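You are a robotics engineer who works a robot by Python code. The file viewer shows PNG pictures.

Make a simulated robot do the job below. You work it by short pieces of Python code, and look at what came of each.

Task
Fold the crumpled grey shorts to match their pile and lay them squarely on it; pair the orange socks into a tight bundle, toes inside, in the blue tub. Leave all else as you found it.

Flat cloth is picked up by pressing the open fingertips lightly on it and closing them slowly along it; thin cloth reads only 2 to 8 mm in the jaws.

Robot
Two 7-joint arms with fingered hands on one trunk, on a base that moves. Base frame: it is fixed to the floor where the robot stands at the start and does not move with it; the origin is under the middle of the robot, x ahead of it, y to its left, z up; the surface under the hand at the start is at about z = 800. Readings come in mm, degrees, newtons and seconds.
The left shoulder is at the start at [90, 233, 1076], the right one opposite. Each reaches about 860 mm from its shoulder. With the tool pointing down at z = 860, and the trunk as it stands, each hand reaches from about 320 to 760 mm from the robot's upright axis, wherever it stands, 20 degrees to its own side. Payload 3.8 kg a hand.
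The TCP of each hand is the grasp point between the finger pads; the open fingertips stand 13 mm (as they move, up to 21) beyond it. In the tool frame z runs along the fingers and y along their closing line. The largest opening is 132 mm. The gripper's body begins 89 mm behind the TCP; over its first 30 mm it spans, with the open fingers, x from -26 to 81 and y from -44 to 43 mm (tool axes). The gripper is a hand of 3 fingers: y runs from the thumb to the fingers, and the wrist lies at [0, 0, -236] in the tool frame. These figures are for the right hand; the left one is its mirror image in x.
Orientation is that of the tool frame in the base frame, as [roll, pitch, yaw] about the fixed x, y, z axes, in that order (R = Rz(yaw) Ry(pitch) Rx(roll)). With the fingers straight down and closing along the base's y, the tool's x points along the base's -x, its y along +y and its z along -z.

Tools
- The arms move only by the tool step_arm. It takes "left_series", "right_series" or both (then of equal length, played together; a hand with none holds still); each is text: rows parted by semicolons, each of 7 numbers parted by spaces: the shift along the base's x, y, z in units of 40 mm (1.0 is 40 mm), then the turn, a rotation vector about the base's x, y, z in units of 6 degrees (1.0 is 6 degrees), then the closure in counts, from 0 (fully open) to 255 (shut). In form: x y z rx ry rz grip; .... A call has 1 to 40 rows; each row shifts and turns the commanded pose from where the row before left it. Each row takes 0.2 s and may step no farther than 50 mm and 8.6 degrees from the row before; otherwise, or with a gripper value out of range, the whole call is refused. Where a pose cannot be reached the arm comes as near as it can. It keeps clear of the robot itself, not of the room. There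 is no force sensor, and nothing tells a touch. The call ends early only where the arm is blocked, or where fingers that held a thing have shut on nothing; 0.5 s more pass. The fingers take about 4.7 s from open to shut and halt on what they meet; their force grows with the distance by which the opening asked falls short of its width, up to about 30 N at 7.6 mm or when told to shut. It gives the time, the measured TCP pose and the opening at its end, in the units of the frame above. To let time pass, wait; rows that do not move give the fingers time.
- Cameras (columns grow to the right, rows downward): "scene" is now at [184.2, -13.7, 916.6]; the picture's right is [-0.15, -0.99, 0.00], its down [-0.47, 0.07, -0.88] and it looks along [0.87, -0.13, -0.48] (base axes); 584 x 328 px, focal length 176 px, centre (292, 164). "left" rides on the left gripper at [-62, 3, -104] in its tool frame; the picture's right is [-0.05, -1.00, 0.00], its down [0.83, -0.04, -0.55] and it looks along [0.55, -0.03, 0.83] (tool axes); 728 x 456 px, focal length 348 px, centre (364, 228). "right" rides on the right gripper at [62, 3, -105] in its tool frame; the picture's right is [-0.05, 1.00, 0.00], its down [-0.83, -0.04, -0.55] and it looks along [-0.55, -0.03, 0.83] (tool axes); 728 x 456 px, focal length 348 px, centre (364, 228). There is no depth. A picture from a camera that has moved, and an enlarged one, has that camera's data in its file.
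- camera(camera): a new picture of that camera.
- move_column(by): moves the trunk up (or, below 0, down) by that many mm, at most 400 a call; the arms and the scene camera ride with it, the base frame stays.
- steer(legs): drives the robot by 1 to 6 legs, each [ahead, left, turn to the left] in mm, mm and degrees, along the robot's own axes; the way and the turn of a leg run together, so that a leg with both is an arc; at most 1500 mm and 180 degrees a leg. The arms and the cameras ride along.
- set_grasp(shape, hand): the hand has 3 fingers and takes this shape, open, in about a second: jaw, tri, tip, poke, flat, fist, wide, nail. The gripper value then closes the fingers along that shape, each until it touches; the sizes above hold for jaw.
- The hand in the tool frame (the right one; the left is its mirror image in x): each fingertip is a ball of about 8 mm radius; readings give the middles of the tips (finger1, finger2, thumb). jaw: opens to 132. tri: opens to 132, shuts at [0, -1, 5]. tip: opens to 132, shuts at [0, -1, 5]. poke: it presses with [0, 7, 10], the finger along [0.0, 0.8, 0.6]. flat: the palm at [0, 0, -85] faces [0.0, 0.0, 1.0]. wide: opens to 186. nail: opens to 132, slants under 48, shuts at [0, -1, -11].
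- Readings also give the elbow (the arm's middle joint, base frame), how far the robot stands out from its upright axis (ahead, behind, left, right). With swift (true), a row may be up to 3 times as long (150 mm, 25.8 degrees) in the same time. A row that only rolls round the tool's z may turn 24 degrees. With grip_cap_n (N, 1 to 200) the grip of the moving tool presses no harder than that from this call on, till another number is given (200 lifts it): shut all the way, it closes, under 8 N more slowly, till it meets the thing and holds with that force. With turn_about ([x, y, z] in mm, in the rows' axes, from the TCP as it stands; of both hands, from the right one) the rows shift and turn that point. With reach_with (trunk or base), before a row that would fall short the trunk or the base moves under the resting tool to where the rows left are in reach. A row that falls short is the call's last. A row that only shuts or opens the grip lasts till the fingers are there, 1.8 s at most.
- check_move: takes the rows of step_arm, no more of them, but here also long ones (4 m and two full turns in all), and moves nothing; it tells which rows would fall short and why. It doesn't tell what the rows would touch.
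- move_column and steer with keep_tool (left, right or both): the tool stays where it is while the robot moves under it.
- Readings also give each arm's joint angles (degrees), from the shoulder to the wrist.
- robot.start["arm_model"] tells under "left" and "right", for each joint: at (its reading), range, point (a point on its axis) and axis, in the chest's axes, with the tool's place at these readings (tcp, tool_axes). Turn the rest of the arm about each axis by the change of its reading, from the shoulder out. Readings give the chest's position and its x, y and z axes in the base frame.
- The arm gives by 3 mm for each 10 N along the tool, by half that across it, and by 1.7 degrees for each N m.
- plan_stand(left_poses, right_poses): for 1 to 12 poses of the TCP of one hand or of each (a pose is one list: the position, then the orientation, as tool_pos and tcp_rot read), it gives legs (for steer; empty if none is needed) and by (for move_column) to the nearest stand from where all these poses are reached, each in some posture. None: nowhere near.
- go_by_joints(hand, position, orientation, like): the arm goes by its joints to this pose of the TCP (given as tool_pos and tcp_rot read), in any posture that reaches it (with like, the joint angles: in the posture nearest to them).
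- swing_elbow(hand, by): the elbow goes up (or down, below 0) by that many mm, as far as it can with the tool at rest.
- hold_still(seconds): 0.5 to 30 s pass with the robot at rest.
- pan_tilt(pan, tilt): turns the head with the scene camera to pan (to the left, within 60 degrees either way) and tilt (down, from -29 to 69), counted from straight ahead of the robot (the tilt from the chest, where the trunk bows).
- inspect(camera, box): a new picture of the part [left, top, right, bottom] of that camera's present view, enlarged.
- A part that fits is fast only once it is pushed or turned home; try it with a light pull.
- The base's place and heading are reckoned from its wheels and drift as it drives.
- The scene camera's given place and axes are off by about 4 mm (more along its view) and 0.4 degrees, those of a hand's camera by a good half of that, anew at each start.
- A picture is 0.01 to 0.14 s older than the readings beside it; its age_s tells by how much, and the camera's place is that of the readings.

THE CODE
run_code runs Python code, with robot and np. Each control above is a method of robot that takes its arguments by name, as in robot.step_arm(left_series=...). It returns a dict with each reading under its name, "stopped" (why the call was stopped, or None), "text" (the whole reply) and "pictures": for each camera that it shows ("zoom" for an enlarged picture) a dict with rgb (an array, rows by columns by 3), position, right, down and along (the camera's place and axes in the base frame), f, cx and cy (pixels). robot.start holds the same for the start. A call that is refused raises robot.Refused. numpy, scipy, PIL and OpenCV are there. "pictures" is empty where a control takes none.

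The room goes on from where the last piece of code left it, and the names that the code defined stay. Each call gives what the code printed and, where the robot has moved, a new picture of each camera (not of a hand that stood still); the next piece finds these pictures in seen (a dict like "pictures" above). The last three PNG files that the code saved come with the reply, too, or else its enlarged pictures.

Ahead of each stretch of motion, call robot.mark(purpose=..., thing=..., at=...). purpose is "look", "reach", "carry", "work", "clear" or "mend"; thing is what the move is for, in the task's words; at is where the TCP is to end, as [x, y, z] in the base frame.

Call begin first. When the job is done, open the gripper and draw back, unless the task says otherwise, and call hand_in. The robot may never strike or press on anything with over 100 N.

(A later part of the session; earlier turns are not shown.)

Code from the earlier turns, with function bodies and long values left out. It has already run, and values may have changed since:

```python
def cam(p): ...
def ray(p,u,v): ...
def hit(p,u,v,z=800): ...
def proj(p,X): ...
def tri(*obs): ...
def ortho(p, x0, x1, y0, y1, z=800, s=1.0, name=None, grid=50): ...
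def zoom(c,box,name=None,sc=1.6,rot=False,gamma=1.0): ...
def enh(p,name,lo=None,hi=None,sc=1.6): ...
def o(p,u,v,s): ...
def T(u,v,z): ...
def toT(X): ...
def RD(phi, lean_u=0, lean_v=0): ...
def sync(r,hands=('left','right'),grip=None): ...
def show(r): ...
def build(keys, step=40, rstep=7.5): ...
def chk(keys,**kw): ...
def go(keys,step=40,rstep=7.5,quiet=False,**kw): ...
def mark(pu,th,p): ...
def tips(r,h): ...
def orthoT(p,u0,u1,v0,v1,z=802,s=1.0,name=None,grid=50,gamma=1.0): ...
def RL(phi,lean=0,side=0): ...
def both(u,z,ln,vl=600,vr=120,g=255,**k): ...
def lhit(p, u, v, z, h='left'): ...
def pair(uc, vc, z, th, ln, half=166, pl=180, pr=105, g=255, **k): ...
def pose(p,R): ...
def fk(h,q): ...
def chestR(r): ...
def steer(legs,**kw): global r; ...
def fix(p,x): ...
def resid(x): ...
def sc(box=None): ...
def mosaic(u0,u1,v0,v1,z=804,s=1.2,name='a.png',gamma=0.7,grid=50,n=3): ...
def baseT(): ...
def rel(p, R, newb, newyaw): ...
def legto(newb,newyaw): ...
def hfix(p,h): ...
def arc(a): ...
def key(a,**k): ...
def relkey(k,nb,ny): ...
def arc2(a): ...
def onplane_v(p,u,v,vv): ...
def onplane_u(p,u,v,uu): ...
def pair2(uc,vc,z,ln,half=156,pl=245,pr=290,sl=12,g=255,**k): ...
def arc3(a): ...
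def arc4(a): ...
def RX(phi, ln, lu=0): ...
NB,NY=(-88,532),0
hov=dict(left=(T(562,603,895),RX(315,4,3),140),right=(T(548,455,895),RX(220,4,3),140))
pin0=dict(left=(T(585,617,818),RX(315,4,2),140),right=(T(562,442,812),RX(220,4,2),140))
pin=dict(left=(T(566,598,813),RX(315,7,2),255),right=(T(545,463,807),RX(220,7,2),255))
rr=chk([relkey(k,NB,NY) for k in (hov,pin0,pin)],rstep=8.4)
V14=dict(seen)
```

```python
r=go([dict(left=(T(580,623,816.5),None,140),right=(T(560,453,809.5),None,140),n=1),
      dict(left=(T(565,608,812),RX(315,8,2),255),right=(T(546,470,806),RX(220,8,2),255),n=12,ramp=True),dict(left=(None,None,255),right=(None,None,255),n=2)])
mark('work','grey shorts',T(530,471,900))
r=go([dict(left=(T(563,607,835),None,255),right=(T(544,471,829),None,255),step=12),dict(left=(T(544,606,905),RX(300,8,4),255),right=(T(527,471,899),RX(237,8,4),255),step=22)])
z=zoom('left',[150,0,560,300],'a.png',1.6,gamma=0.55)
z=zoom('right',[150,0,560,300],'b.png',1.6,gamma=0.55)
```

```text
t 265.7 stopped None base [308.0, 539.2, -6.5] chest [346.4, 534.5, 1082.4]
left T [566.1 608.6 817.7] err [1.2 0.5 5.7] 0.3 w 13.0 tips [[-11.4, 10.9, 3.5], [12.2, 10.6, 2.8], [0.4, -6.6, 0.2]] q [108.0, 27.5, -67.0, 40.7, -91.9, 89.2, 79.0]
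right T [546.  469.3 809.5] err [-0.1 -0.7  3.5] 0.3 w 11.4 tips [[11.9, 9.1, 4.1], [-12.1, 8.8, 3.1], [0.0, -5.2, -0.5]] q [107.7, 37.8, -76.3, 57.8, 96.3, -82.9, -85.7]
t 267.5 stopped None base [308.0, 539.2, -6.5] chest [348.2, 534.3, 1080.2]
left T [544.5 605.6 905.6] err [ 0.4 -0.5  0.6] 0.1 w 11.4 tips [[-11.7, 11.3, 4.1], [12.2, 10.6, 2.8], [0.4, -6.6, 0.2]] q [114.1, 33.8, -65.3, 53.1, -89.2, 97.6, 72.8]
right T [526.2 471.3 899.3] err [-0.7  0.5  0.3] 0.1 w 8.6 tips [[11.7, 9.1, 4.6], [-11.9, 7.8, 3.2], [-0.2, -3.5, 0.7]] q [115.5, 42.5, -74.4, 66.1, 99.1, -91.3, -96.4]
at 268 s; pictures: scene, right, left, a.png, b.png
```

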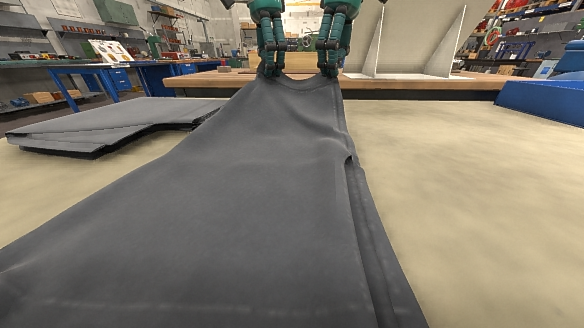

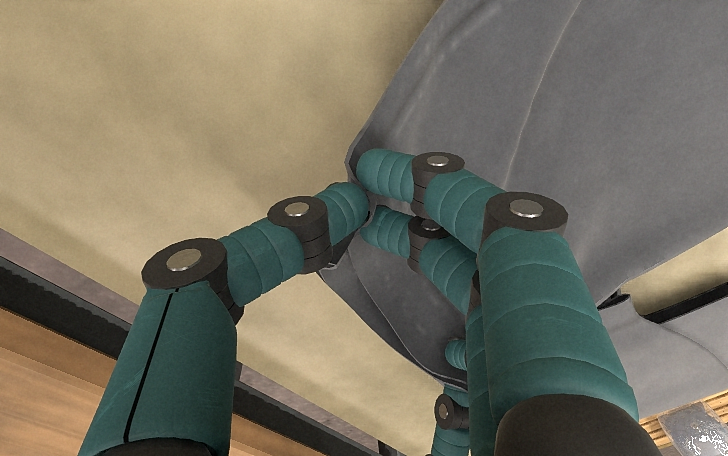

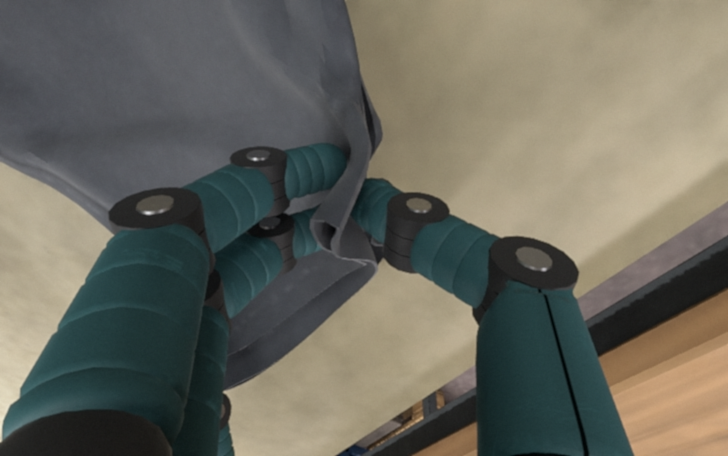

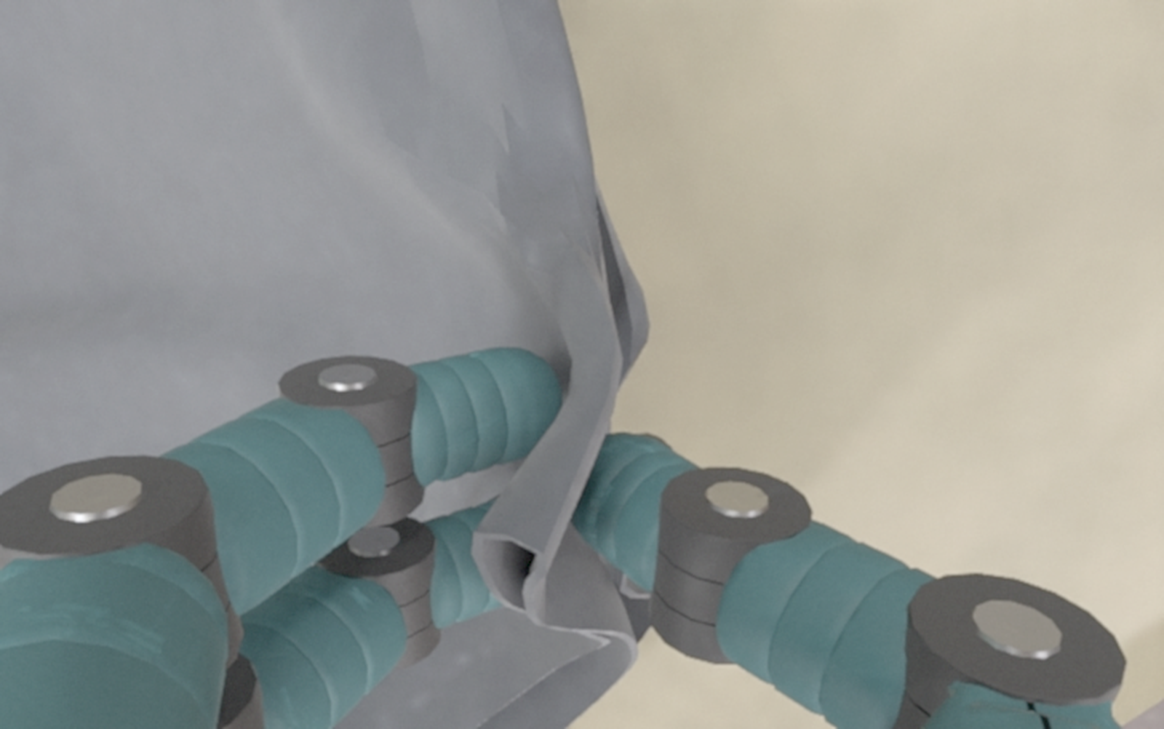

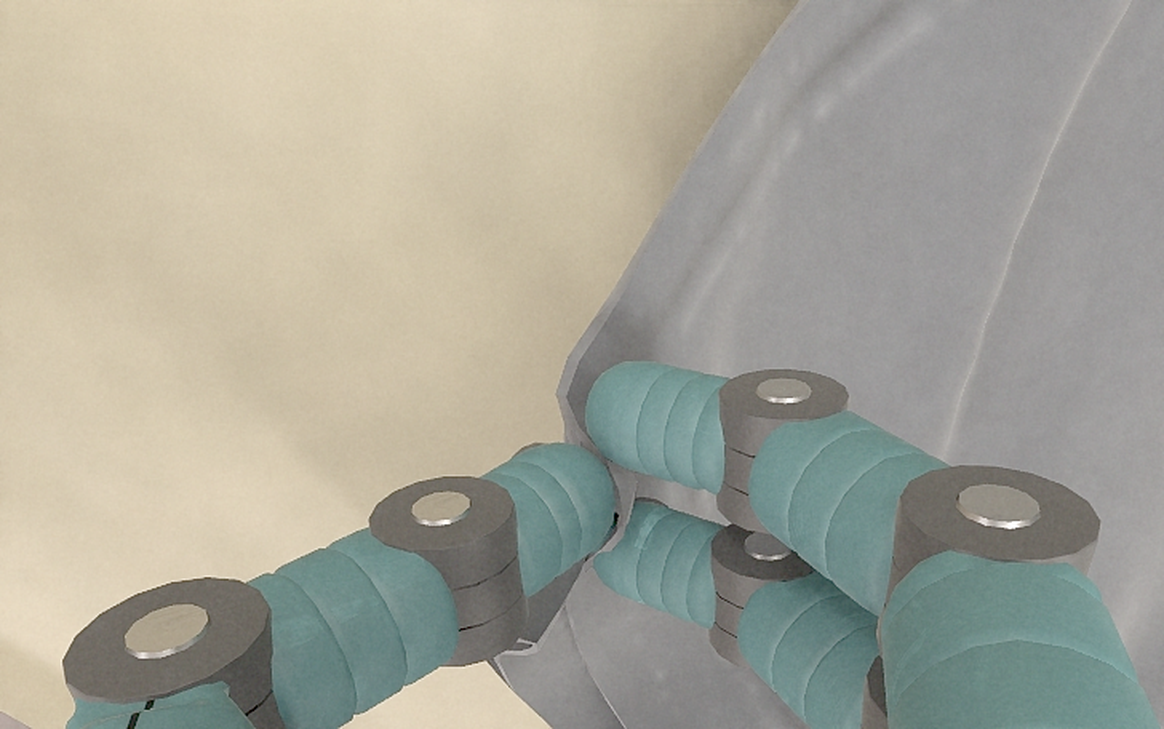

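```python
UF=302
def arc5(a):
    s,c=np.sin(np.radians(a)),np.cos(np.radians(a));f=a/180;e=max(0,(a-110)/70)
    L=T(UF+258*c,606+2*e,814+252*s+20*f);Rr=T(UF+241*c,471-3*e,808+238*s+22*f)
    return dict(left=(L,RX(312-80*f,8-14*e,4+20*e),255),right=(Rr,RX(223+80*f,8-14*e,4+20*e),255))
KA=[arc5(a) for a in (32,41,49)]
for k in KA: k['left']=(k['left'][0],RX(282,8,5),255) if k is KA[-1] else k['left'];k['right']=(k['right'][0],RX(256,8,5),255) if k is KA[-1] else k['right']
KB=[arc5(a) for a in (134,146,158,170,180)]
b0,y0=baseT();B3=(b0[0]-305,b0[1])
print([toT(KA[-1][h][0]).round() for h in('left','right')],[toT(KB[0][h][0]).round() for h in('left','right')],[toT(KB[-1][h][0]).round() for h in('left','right')])
rr=chk(KA+[relkey(k,B3,y0) for k in KB],step=45,rstep=8.4)
if 'every row is in reach' in rr['text']:
    mark('work','grey shorts',KB[-1]['right'][0])
    r=go(KA,step=26)
    r=steer([legto(B3,y0)])
```

```text
[array([ 471.,  606., 1010.]), array([460., 471., 994.])] [array([ 123.,  607., 1010.]), array([135., 470., 996.])] [array([ 44., 608., 834.]), array([ 61., 468., 830.])]
16 rows: every row is in reach
left fingertips at the last pose, as now bent (base frame): [[751.0, 568.0, 829.0], [735.0, 551.0, 824.0], [751.0, 549.0, 837.0]]
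right fingertips at the last pose, as now bent (base frame): [[743.0, 398.0, 825.0], [734.0, 420.0, 821.0], [747.0, 414.0, 832.0]]
t 269.9 stopped None base [308.0, 539.2, -6.5] chest [348.0, 534.5, 1080.6]
left T [ 471.1  606.2 1009.5] err [-0.1  0.2 -0.1] 0.2 w 10.7 tips [[-11.2, 9.6, 2.5], [12.1, 9.1, 2.7], [0.4, -6.6, 0.2]] q [125.2, 44.5, -70.3, 73.4, -75.6, 102.8, 69.7]
right T [459.7 471.5 993.2] err [-0.4  0.5 -0.4] 0.3 w 8.5 tips [[11.7, 9.1, 4.6], [-11.9, 7.8, 3.2], [-0.2, -3.5, 0.7]] q [121.8, 48.8, -68.6, 81.3, 104.0, -101.4, -102.3]
t 272.4 stopped None base [5.0, 587.2, -6.5] chest [45.3, 579.3, 1080.8]
left T [ 164.8  608.2 1010.2] err [0. 0. 0.] 0.0 w 10.7 tips [[-11.2, 9.6, 2.5], [12.1, 9.1, 2.7], [0.4, -6.6, 0.2]] q [125.2, 44.4, -70.3, 73.4, -75.6, 102.8, 69.7]
right T [153.8 473.6 993.4] err [0. 0. 0.] 0.0 w 8.3 tips [[11.7, 9.1, 4.6], [-11.9, 7.8, 3.2], [-0.2, -3.5, 0.7]] q [121.8, 48.8, -68.6, 81.2, 104.0, -101.4, -102.3]
base T [-391.  538.    0.] 1.6
at 273 s; pictures: scene, right, left
```

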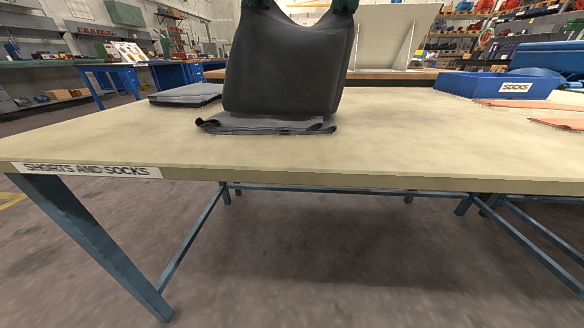

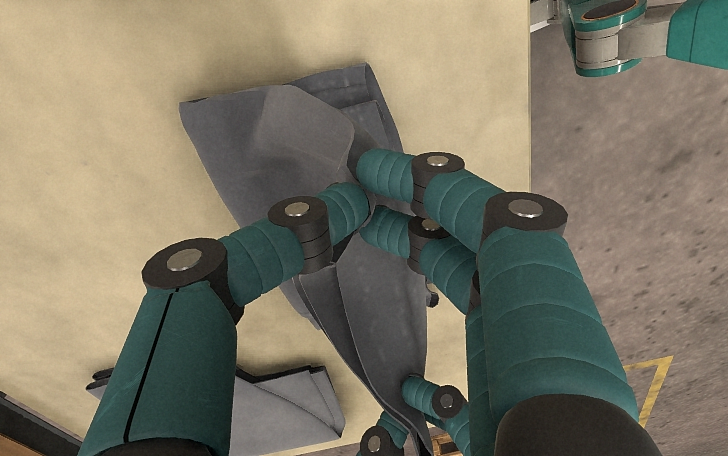

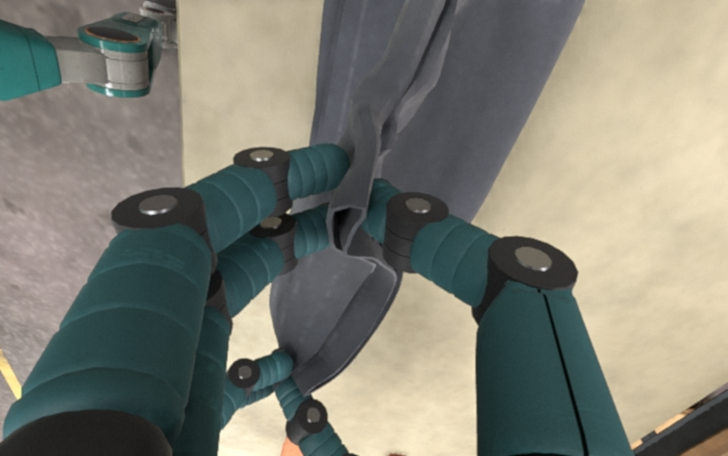

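```python
V15=dict(seen)
orthoT(hfix(V15['right'],'right'),-30,400,400,800,z=806,s=2,name='a.png',gamma=0.7,grid=50)
KB=[arc5(a) for a in (134,146,158,168)]
r=go(KB,step=24)
pr_=robot.camera(camera='right')['pictures']['right'];pl_=robot.camera(camera='left')['pictures']['left']
orthoT(hfix(pr_,'right'),-30,400,400,800,z=812,s=2,name='b.png',gamma=0.7,grid=50)
orthoT(hfix(pl_,'left'),-30,400,400,800,z=816,s=2,name='c.png',gamma=0.7,grid=50)
```

```text
t 276.6 stopped None base [4.7, 587.2, -6.5] chest [45.2, 579.4, 1081.6]
left T [ 50.9 608.  885. ] err [ 1.3  0.2 -0.1] 0.3 w 9.0 tips [[-11.9, 9.4, 2.4], [12.1, 9.1, 2.7], [0.4, -5.5, 0.8]] q [113.1, 55.2, -76.2, 131.7, -109.2, 87.6, 68.7]
right T [ 67.2 468.1 877.5] err [ 0.9 -0.5 -0.5] 0.4 w 8.2 tips [[11.7, 9.1, 4.6], [-11.8, 6.8, 3.2], [-0.2, -3.5, 0.7]] q [110.1, 57.0, -75.0, 130.7, 69.3, -88.4, -107.0]
at 277 s; pictures: scene, right, left, a.png, b.png, c.png
```

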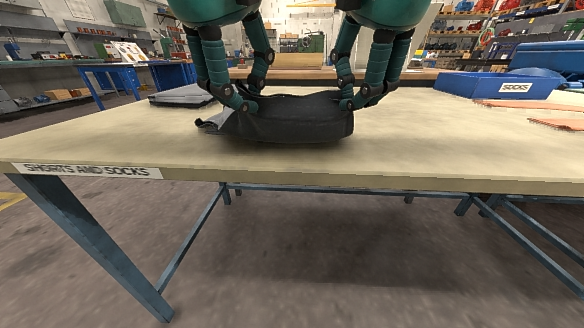

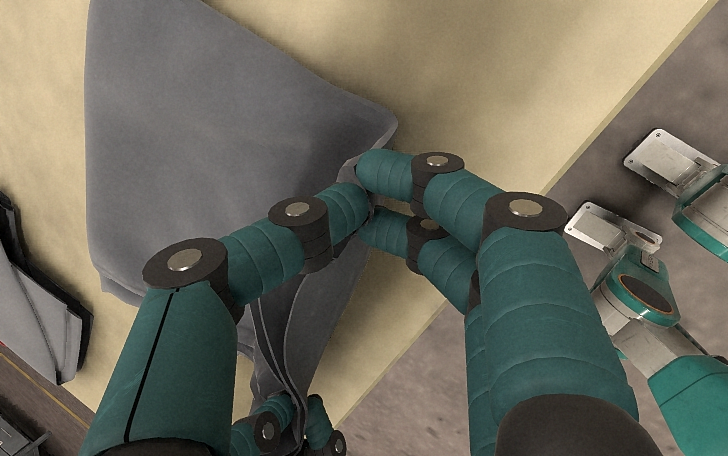

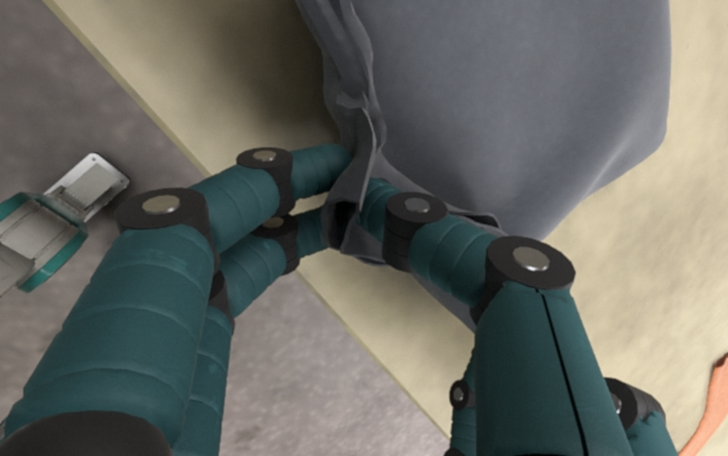

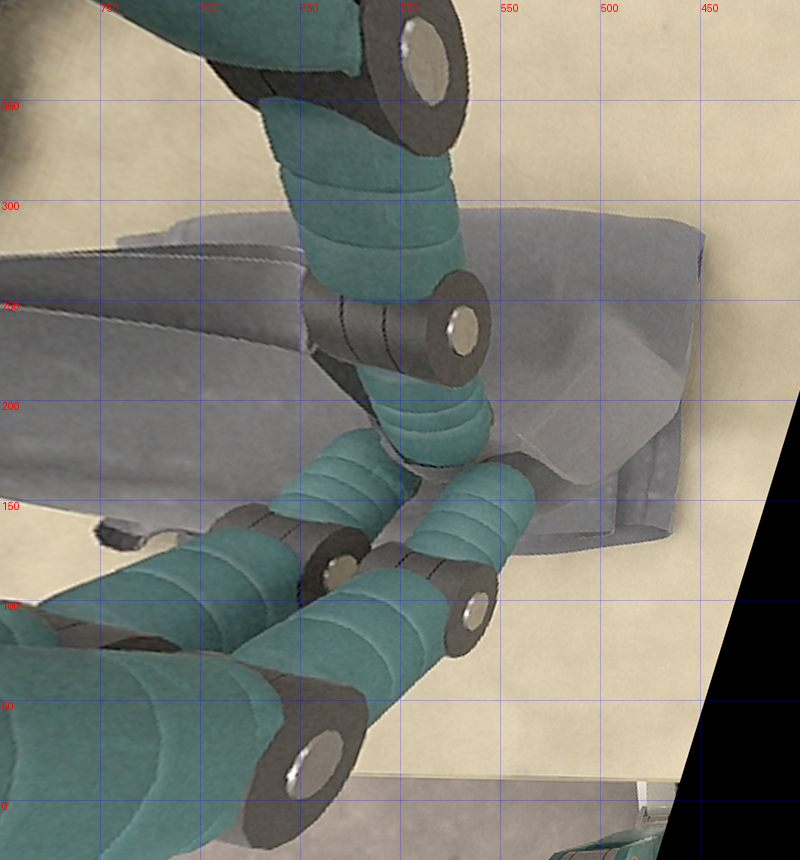

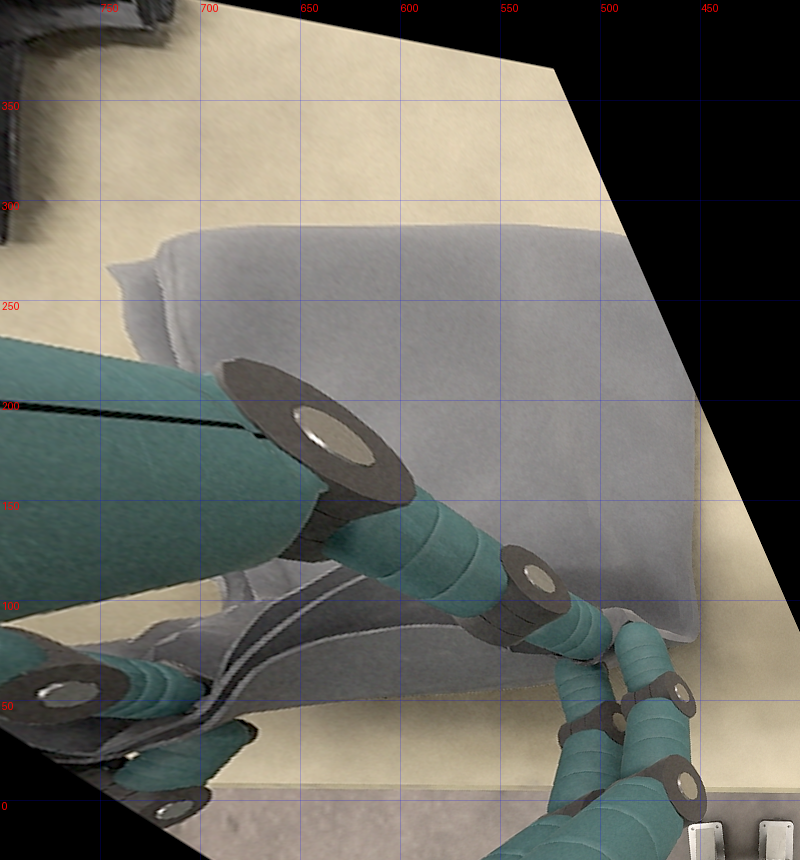

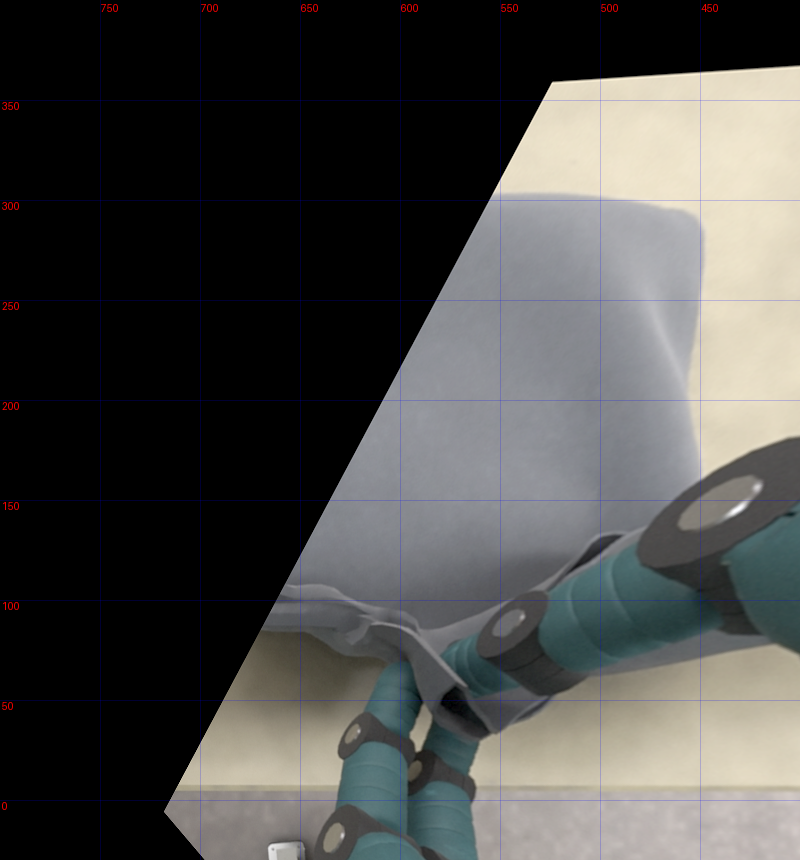

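```python
def hk(u,h,ph,lu,du=0,**k): # left at (u,h); right 17 mm shorter
    return dict(left=(T(u,608,815+h),RX(270-ph,0,lu),255),right=(T(u+du,469,810+h-17+du),RX(268+ph,0,lu),255),**k)
K=[hk(140,160,25,18,8),hk(245,268,10,18,0),hk(290,274,5,20,0),hk(328,258,0,22,0),hk(285,256,5,20,0),hk(170,143,20,20,8),hk(80,55,33,24,15,step=20),hk(48,22,38,28,17,step=14)]
rr=chk(K,step=28)
if 'every row is in reach' in rr['text']:
    mark('work','grey shorts',K[-1]['right'][0])
    r=go(K,step=28)
    pr_=robot.camera(camera='right')['pictures']['right'];pl_=robot.camera(camera='left')['pictures']['left']
    orthoT(hfix(pr_,'right'),-30,400,400,800,z=815,s=2,name='b.png',gamma=0.7,grid=50)
    z=zoom('scene',[180,60,400,170],'c.png',2,gamma=0.55)
```

```text
34 rows: every row is in reach
left fingertips at the last pose, as now bent (base frame): [[454.0, 609.0, 835.0], [438.0, 592.0, 828.0], [454.0, 590.0, 838.0]]
right fingertips at the last pose, as now bent (base frame): [[447.0, 440.0, 828.0], [438.0, 462.0, 823.0], [450.0, 457.0, 833.0]]
t 283.9 stopped None base [4.7, 587.3, -6.5] chest [45.3, 579.5, 1082.2]
left T [ 48.7 607.8 837.8] err [ 0.7 -0.3  0.8] 0.1 w 8.6 tips [[-11.9, 9.4, 2.4], [12.1, 9.1, 2.7], [0.4, -5.5, 0.8]] q [110.3, 50.9, -84.3, 133.5, -122.0, 88.5, 70.5]
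right T [ 66.1 468.9 831.8] err [ 1.1 -0.3 -0.2] 0.2 w 8.2 tips [[11.7, 9.1, 4.6], [-11.8, 6.8, 3.2], [-0.2, -3.5, 0.7]] q [107.7, 53.0, -83.1, 132.1, 57.0, -88.8, -108.5]
at 284 s; pictures: scene, right, left, b.png, c.png
```

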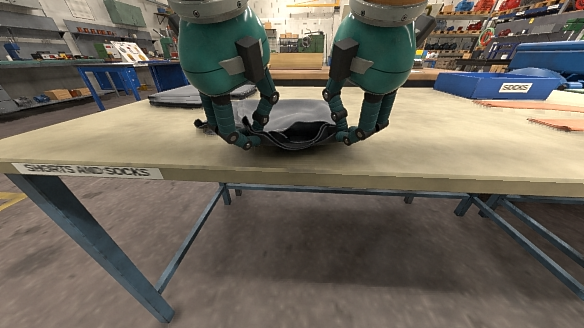

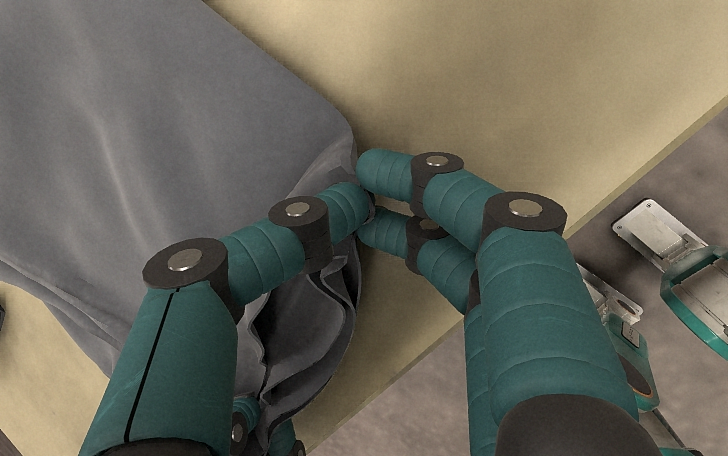

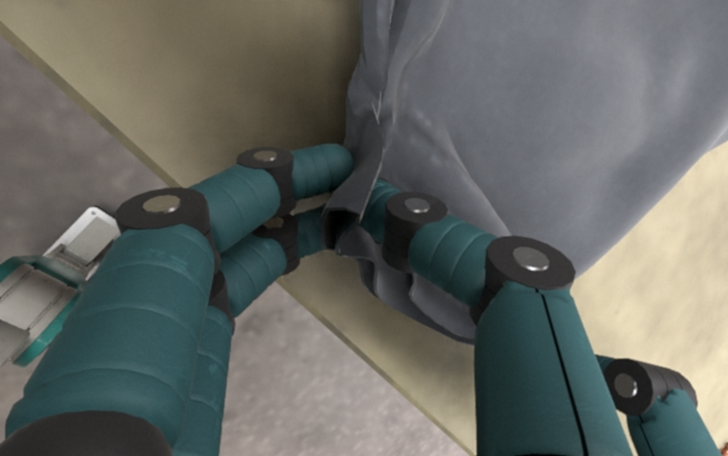

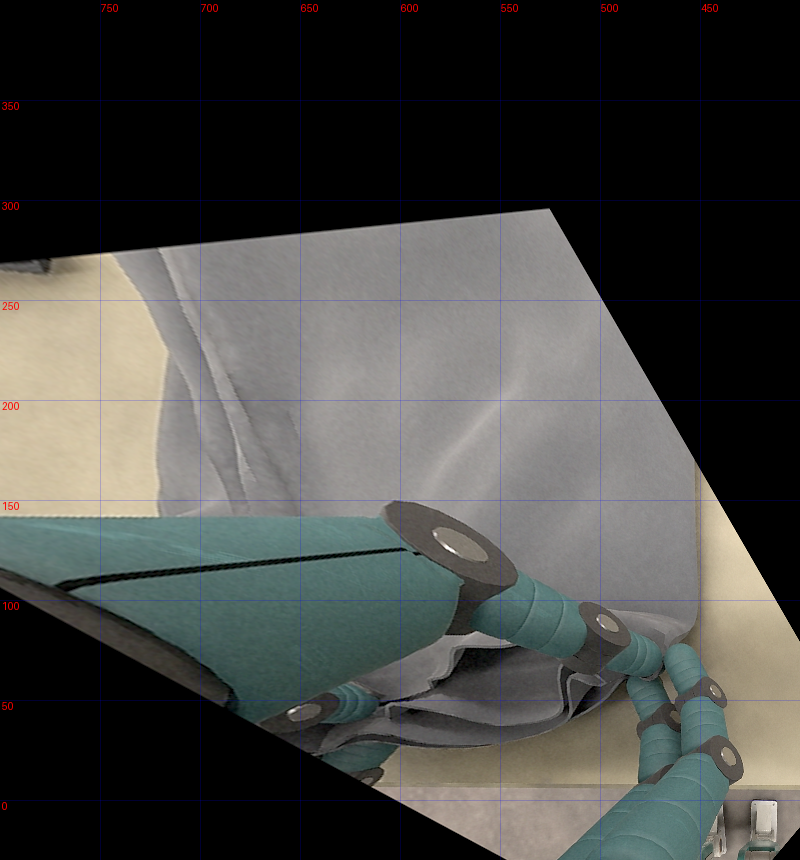

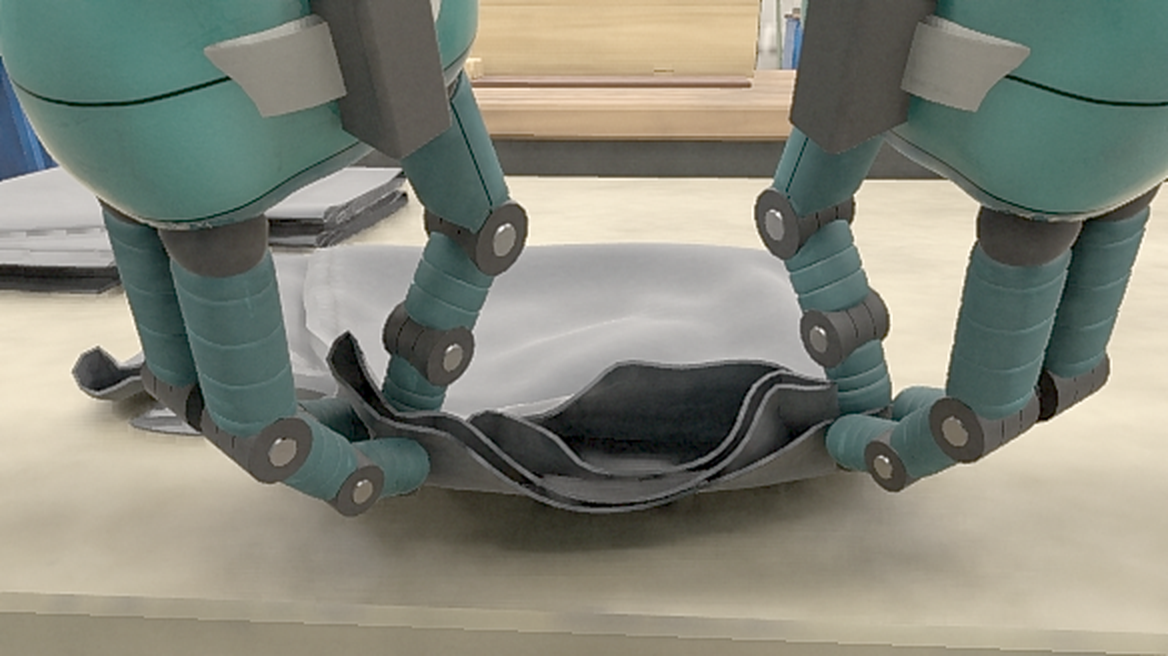

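```python
mark('clear','grey shorts',T(120,450,930))
RLf=RX(232,0,28);RRt=RX(306,0,28)
K=[dict(left=(T(42,616,830),RLf,255),right=(T(58,466,824),RRt,255),n=3),
   dict(left=(T(38,620,829),None,210),right=(T(54,463,823),None,210),n=5,ramp=True),dict(left=(None,None,205),right=(None,None,205),n=2),
   dict(left=(T(12,642,826),RX(232,0,20),200),right=(T(26,445,821),RX(306,0,20),200),n=4),
   dict(left=(T(20,650,880),RX(240,0,14),185),right=(T(28,442,876),RX(298,0,14),185),step=28),
   dict(left=(T(200,700,960),RX(270,0,6),150),right=(T(200,460,956),RX(270,0,6),150),step=35)]
rr=chk(K)
if 'every row is in reach' in rr['text']:
    r=go(K)
    z=zoom('scene',[180,60,400,170],'c.png',2,gamma=0.55)
```

```text
22 rows: every row is in reach
left fingertips at the last pose, as now bent (base frame): [[606.0, 677.0, 956.0], [603.0, 653.0, 956.0], [619.0, 663.0, 960.0]]
right fingertips at the last pose, as now bent (base frame): [[569.0, 416.0, 950.0], [574.0, 440.0, 952.0], [583.0, 426.0, 956.0]]
t 289.3 stopped None base [4.7, 587.2, -6.5] chest [45.1, 579.5, 1081.4]
left T [200.7 699.5 961. ] err [ 0.7 -0.6  1. ] 0.2 w 53.0 tips [[-11.8, 35.1, 6.6], [11.2, 34.9, 6.8], [0.3, -36.2, 3.5]] q [118.5, 57.0, -73.1, 83.4, -84.3, 93.3, 51.7]
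right T [200.4 459.3 955.3] err [ 0.3 -0.7 -0.7] 0.6 w 54.1 tips [[12.2, 34.6, 4.6], [-12.1, 34.9, 5.2], [-0.2, -35.9, 4.5]] q [118.7, 49.0, -71.3, 81.3, 93.7, -94.7, -119.4]
at 289 s; pictures: scene, right, left, c.png
```

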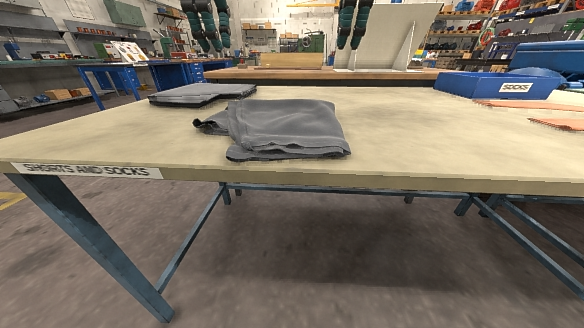

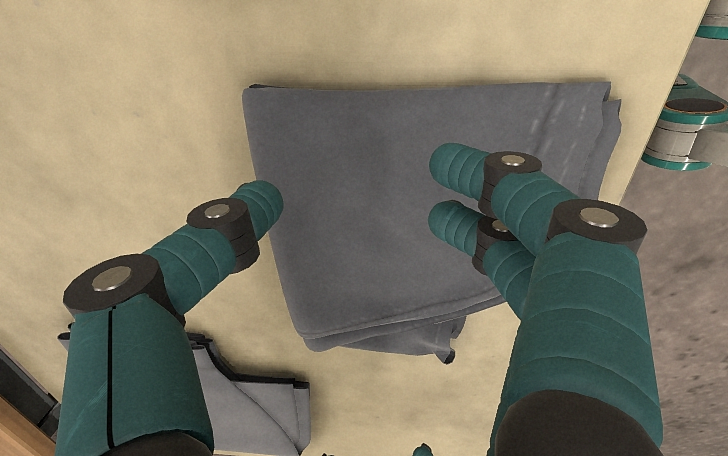

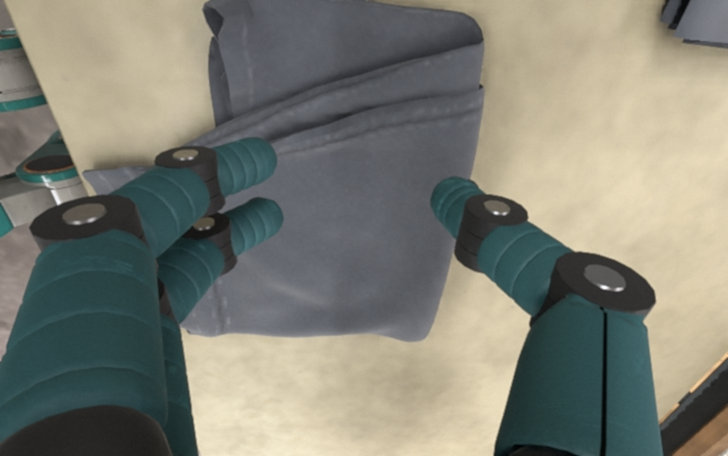

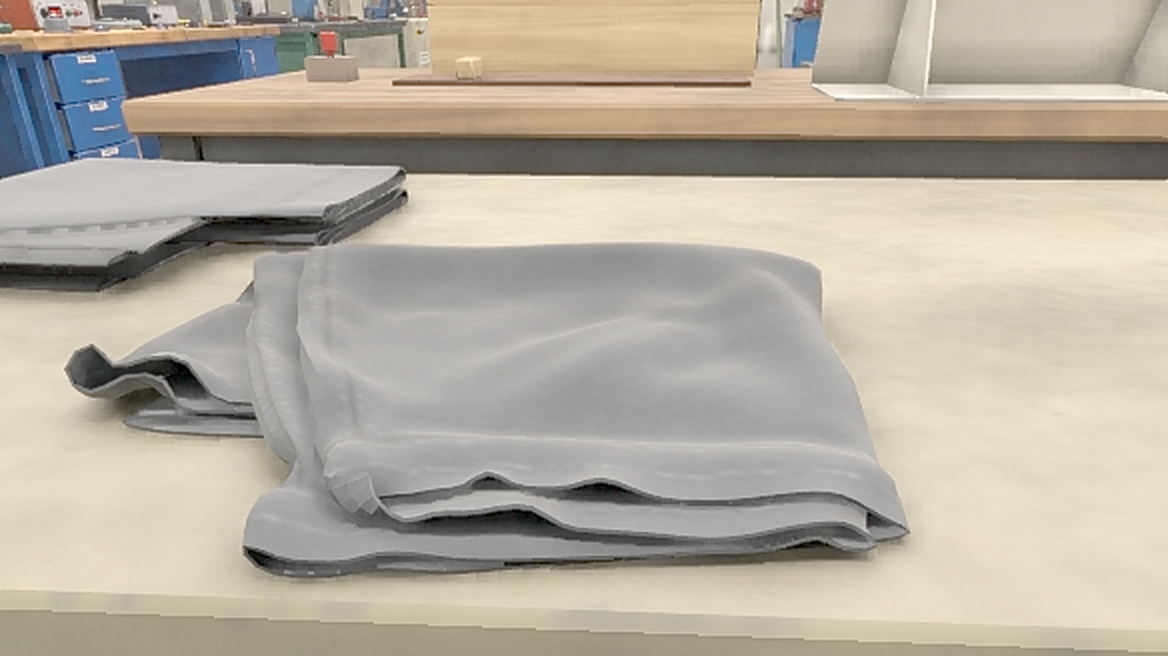

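```python
V16=dict(seen)
orthoT(hfix(V16['right'],'right'),-20,380,400,800,z=812,s=2,name='a.png',gamma=0.7,grid=50)
orthoT(hfix(V16['left'],'left'),-20,380,400,800,z=818,s=2,name='b.png',gamma=0.7,grid=50)
L_,R_=hfix(V16['left'],'left'),hfix(V16['right'],'right')
print(toT(tri((L_,428,338),(R_,244,92))[0]),toT(tri((L_,484,88),(R_,303,338))[0]),toT(tri((L_,190,333),(R_,610,83))[0]))
```

```text
[295.02894111 449.35283899 824.1       ] [295.02438163 709.85101552 819.3       ] [ 48.26539918 454.3332381  807.5       ]
at 289 s; pictures: a.png, b.png
```

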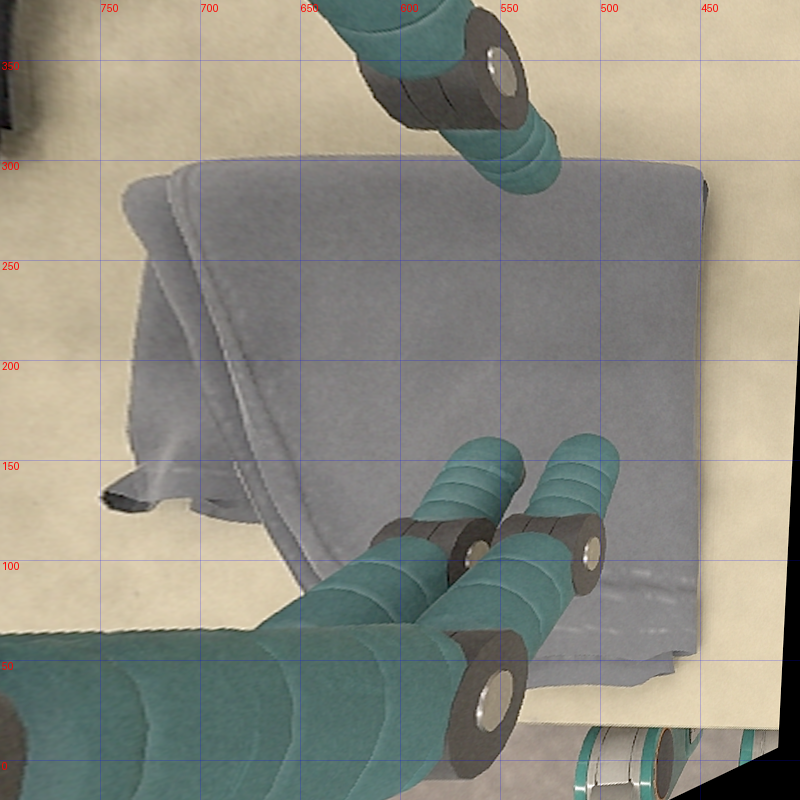

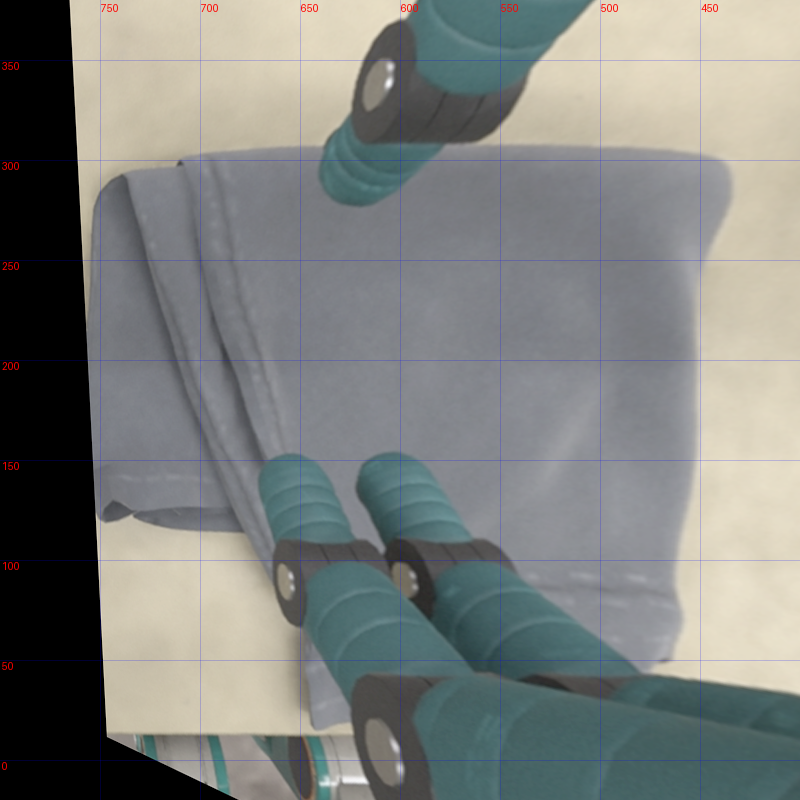

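```python
mark('reach','grey shorts',T(290,478,880))
r=steer([legto((-295,560),0)])
r=go([dict(left=(T(285,690,895),RX(270,4,0),115),right=(T(285,478,892),RX(270,4,0),115),step=28)])
pr_=hfix(robot.camera(camera='right')['pictures']['right'],'right');pl_=hfix(robot.camera(camera='left')['pictures']['left'],'left')
orthoT(pr_,180,380,400,650,z=816,s=3,name='a.png',gamma=0.7,grid=25)
orthoT(pl_,180,380,550,800,z=818,s=3,name='b.png',gamma=0.7,grid=25)
```

```text
t 291.0 stopped None base [101.3, 592.1, -8.2] chest [143.3, 586.5, 1081.4]
left T [301.6 703.4 960.9] err [0. 0. 0.] 0.0 w 53.0 tips [[-11.8, 35.1, 6.6], [11.2, 34.9, 6.8], [0.3, -36.2, 3.5]] q [118.5, 57.1, -73.1, 83.7, -84.5, 93.2, 51.9]
right T [293.8 463.3 955.3] err [0. 0. 0.] 0.0 w 54.1 tips [[12.2, 34.6, 4.6], [-12.1, 34.9, 5.2], [-0.2, -35.9, 4.5]] q [118.7, 49.2, -71.3, 81.7, 93.5, -94.6, -119.2]
base T [-296.  556.    0.] -0.1
t 292.1 stopped None base [101.5, 592.2, -8.2] chest [143.8, 586.6, 1081.4]
left T [285.2 690.  894.4] err [ 0.2 -0.1 -0.6] 0.2 w 72.3 tips [[-11.6, 43.8, 5.4], [11.7, 44.0, 5.2], [-0.6, -45.6, 3.5]] q [113.2, 51.6, -74.9, 78.2, -81.5, 93.7, 52.2]
right T [284.9 478.2 891.7] err [-0.1  0.2 -0.3] 0.1 w 71.8 tips [[12.0, 43.9, 5.5], [-11.9, 43.9, 5.5], [0.0, -45.4, 4.4]] q [113.5, 42.6, -72.2, 73.0, 95.9, -95.6, -124.6]
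at 292 s; pictures: scene, right, left, a.png, b.png
```

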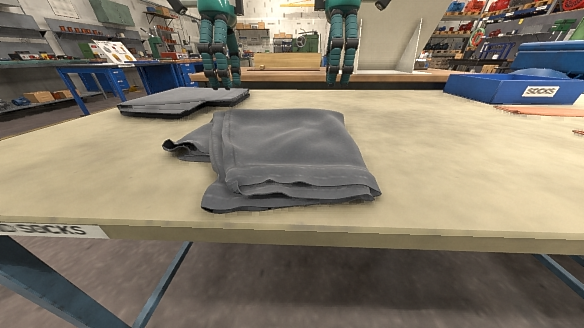

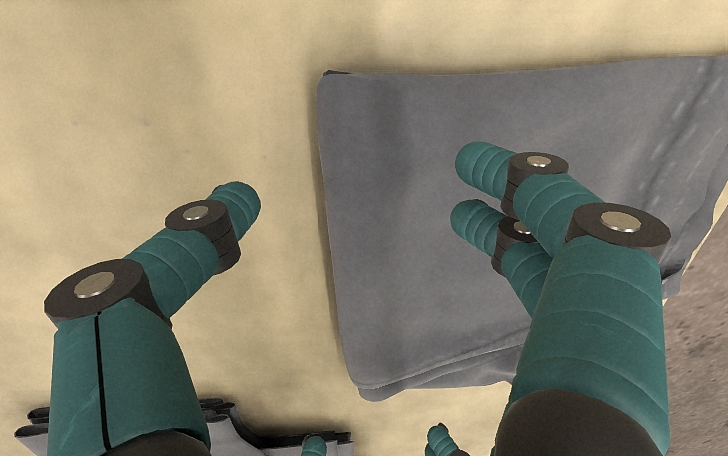

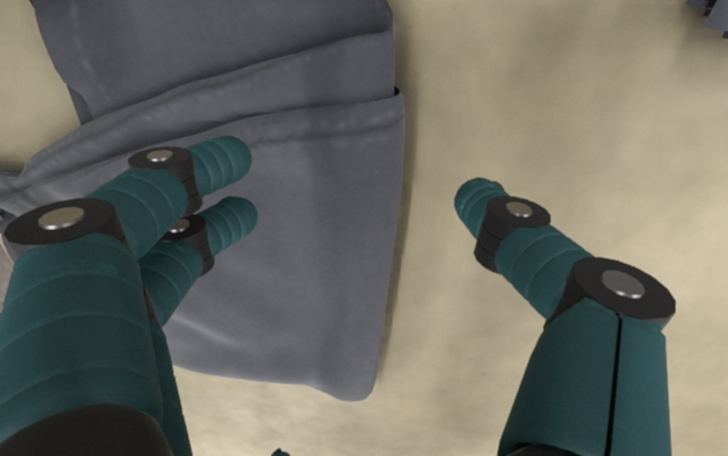

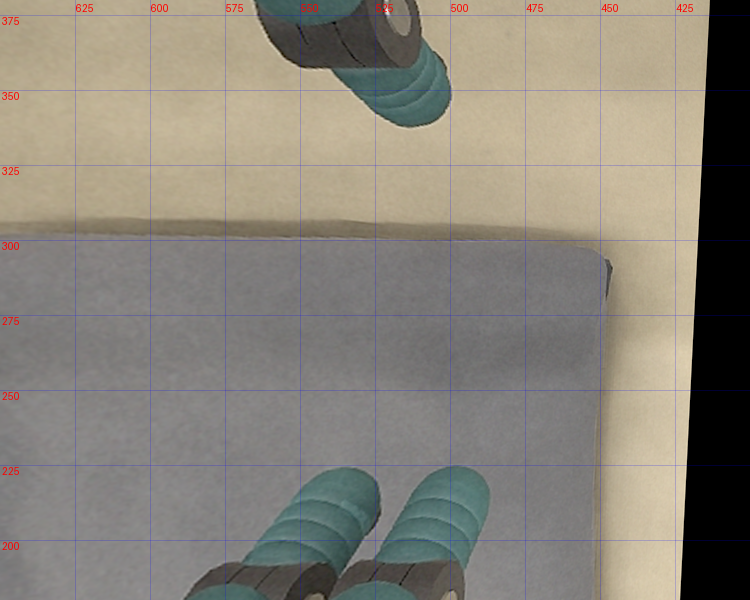

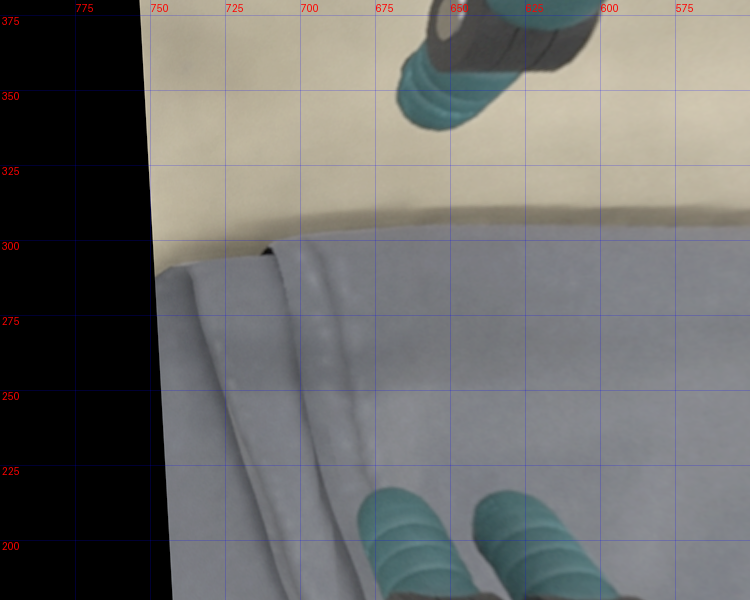

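```python
mark('reach','grey shorts',T(268,477,814))
r=go([dict(left=(T(297,687,850),RX(270,8,0),115),right=(T(294,477,846),RX(270,8,0),115),step=22),dict(left=(T(297,687,821),None,115),right=(T(294,477,814.5),None,115),n=4)])
r=go([dict(left=(T(269,687,819.5),RX(270,16,0),255),right=(T(266,477,813),RX(270,16,0),255),n=14,ramp=True),dict(left=(None,None,255),right=(None,None,255),n=2)])
z=zoom('left',[150,50,560,330],'a.png',1.6,gamma=0.55)
z=zoom('right',[150,50,560,330],'b.png',1.6,gamma=0.55)
```

```text
t 294.4 stopped None base [101.6, 592.2, -8.2] chest [143.7, 586.5, 1081.0]
left T [297.9 687.4 822.6] err [1.  0.3 1.6] 0.3 w 72.3 tips [[-11.6, 43.8, 5.4], [11.7, 44.0, 5.2], [-0.6, -45.6, 3.5]] q [107.8, 45.4, -76.9, 68.2, -83.0, 90.6, 46.1]
right T [294.  477.3 814.8] err [0.  0.3 0.3] 0.2 w 71.8 tips [[12.0, 43.9, 5.5], [-11.9, 43.9, 5.5], [0.0, -45.4, 4.4]] q [108.1, 37.4, -75.2, 63.9, 94.5, -91.4, -130.4]
t 297.9 stopped None base [101.6, 592.1, -8.2] chest [143.8, 586.5, 1081.0]
left T [269.7 687.2 820.9] err [0.7 0.1 1.4] 0.3 w 12.6 tips [[-12.3, 10.5, 2.3], [12.2, 11.1, 3.8], [0.5, -9.6, 0.8]] q [107.1, 44.4, -76.6, 66.4, -78.1, 95.9, 45.6]
right T [266.  478.2 815.8] err [0.1 1.2 2.8] 0.1 w 14.4 tips [[11.8, 10.8, 4.7], [-11.2, 13.5, 3.8], [-0.1, -6.9, 0.2]] q [107.1, 36.1, -73.9, 61.6, 99.3, -97.1, -131.1]
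at 298 s; pictures: scene, right, left, a.png, b.png
```

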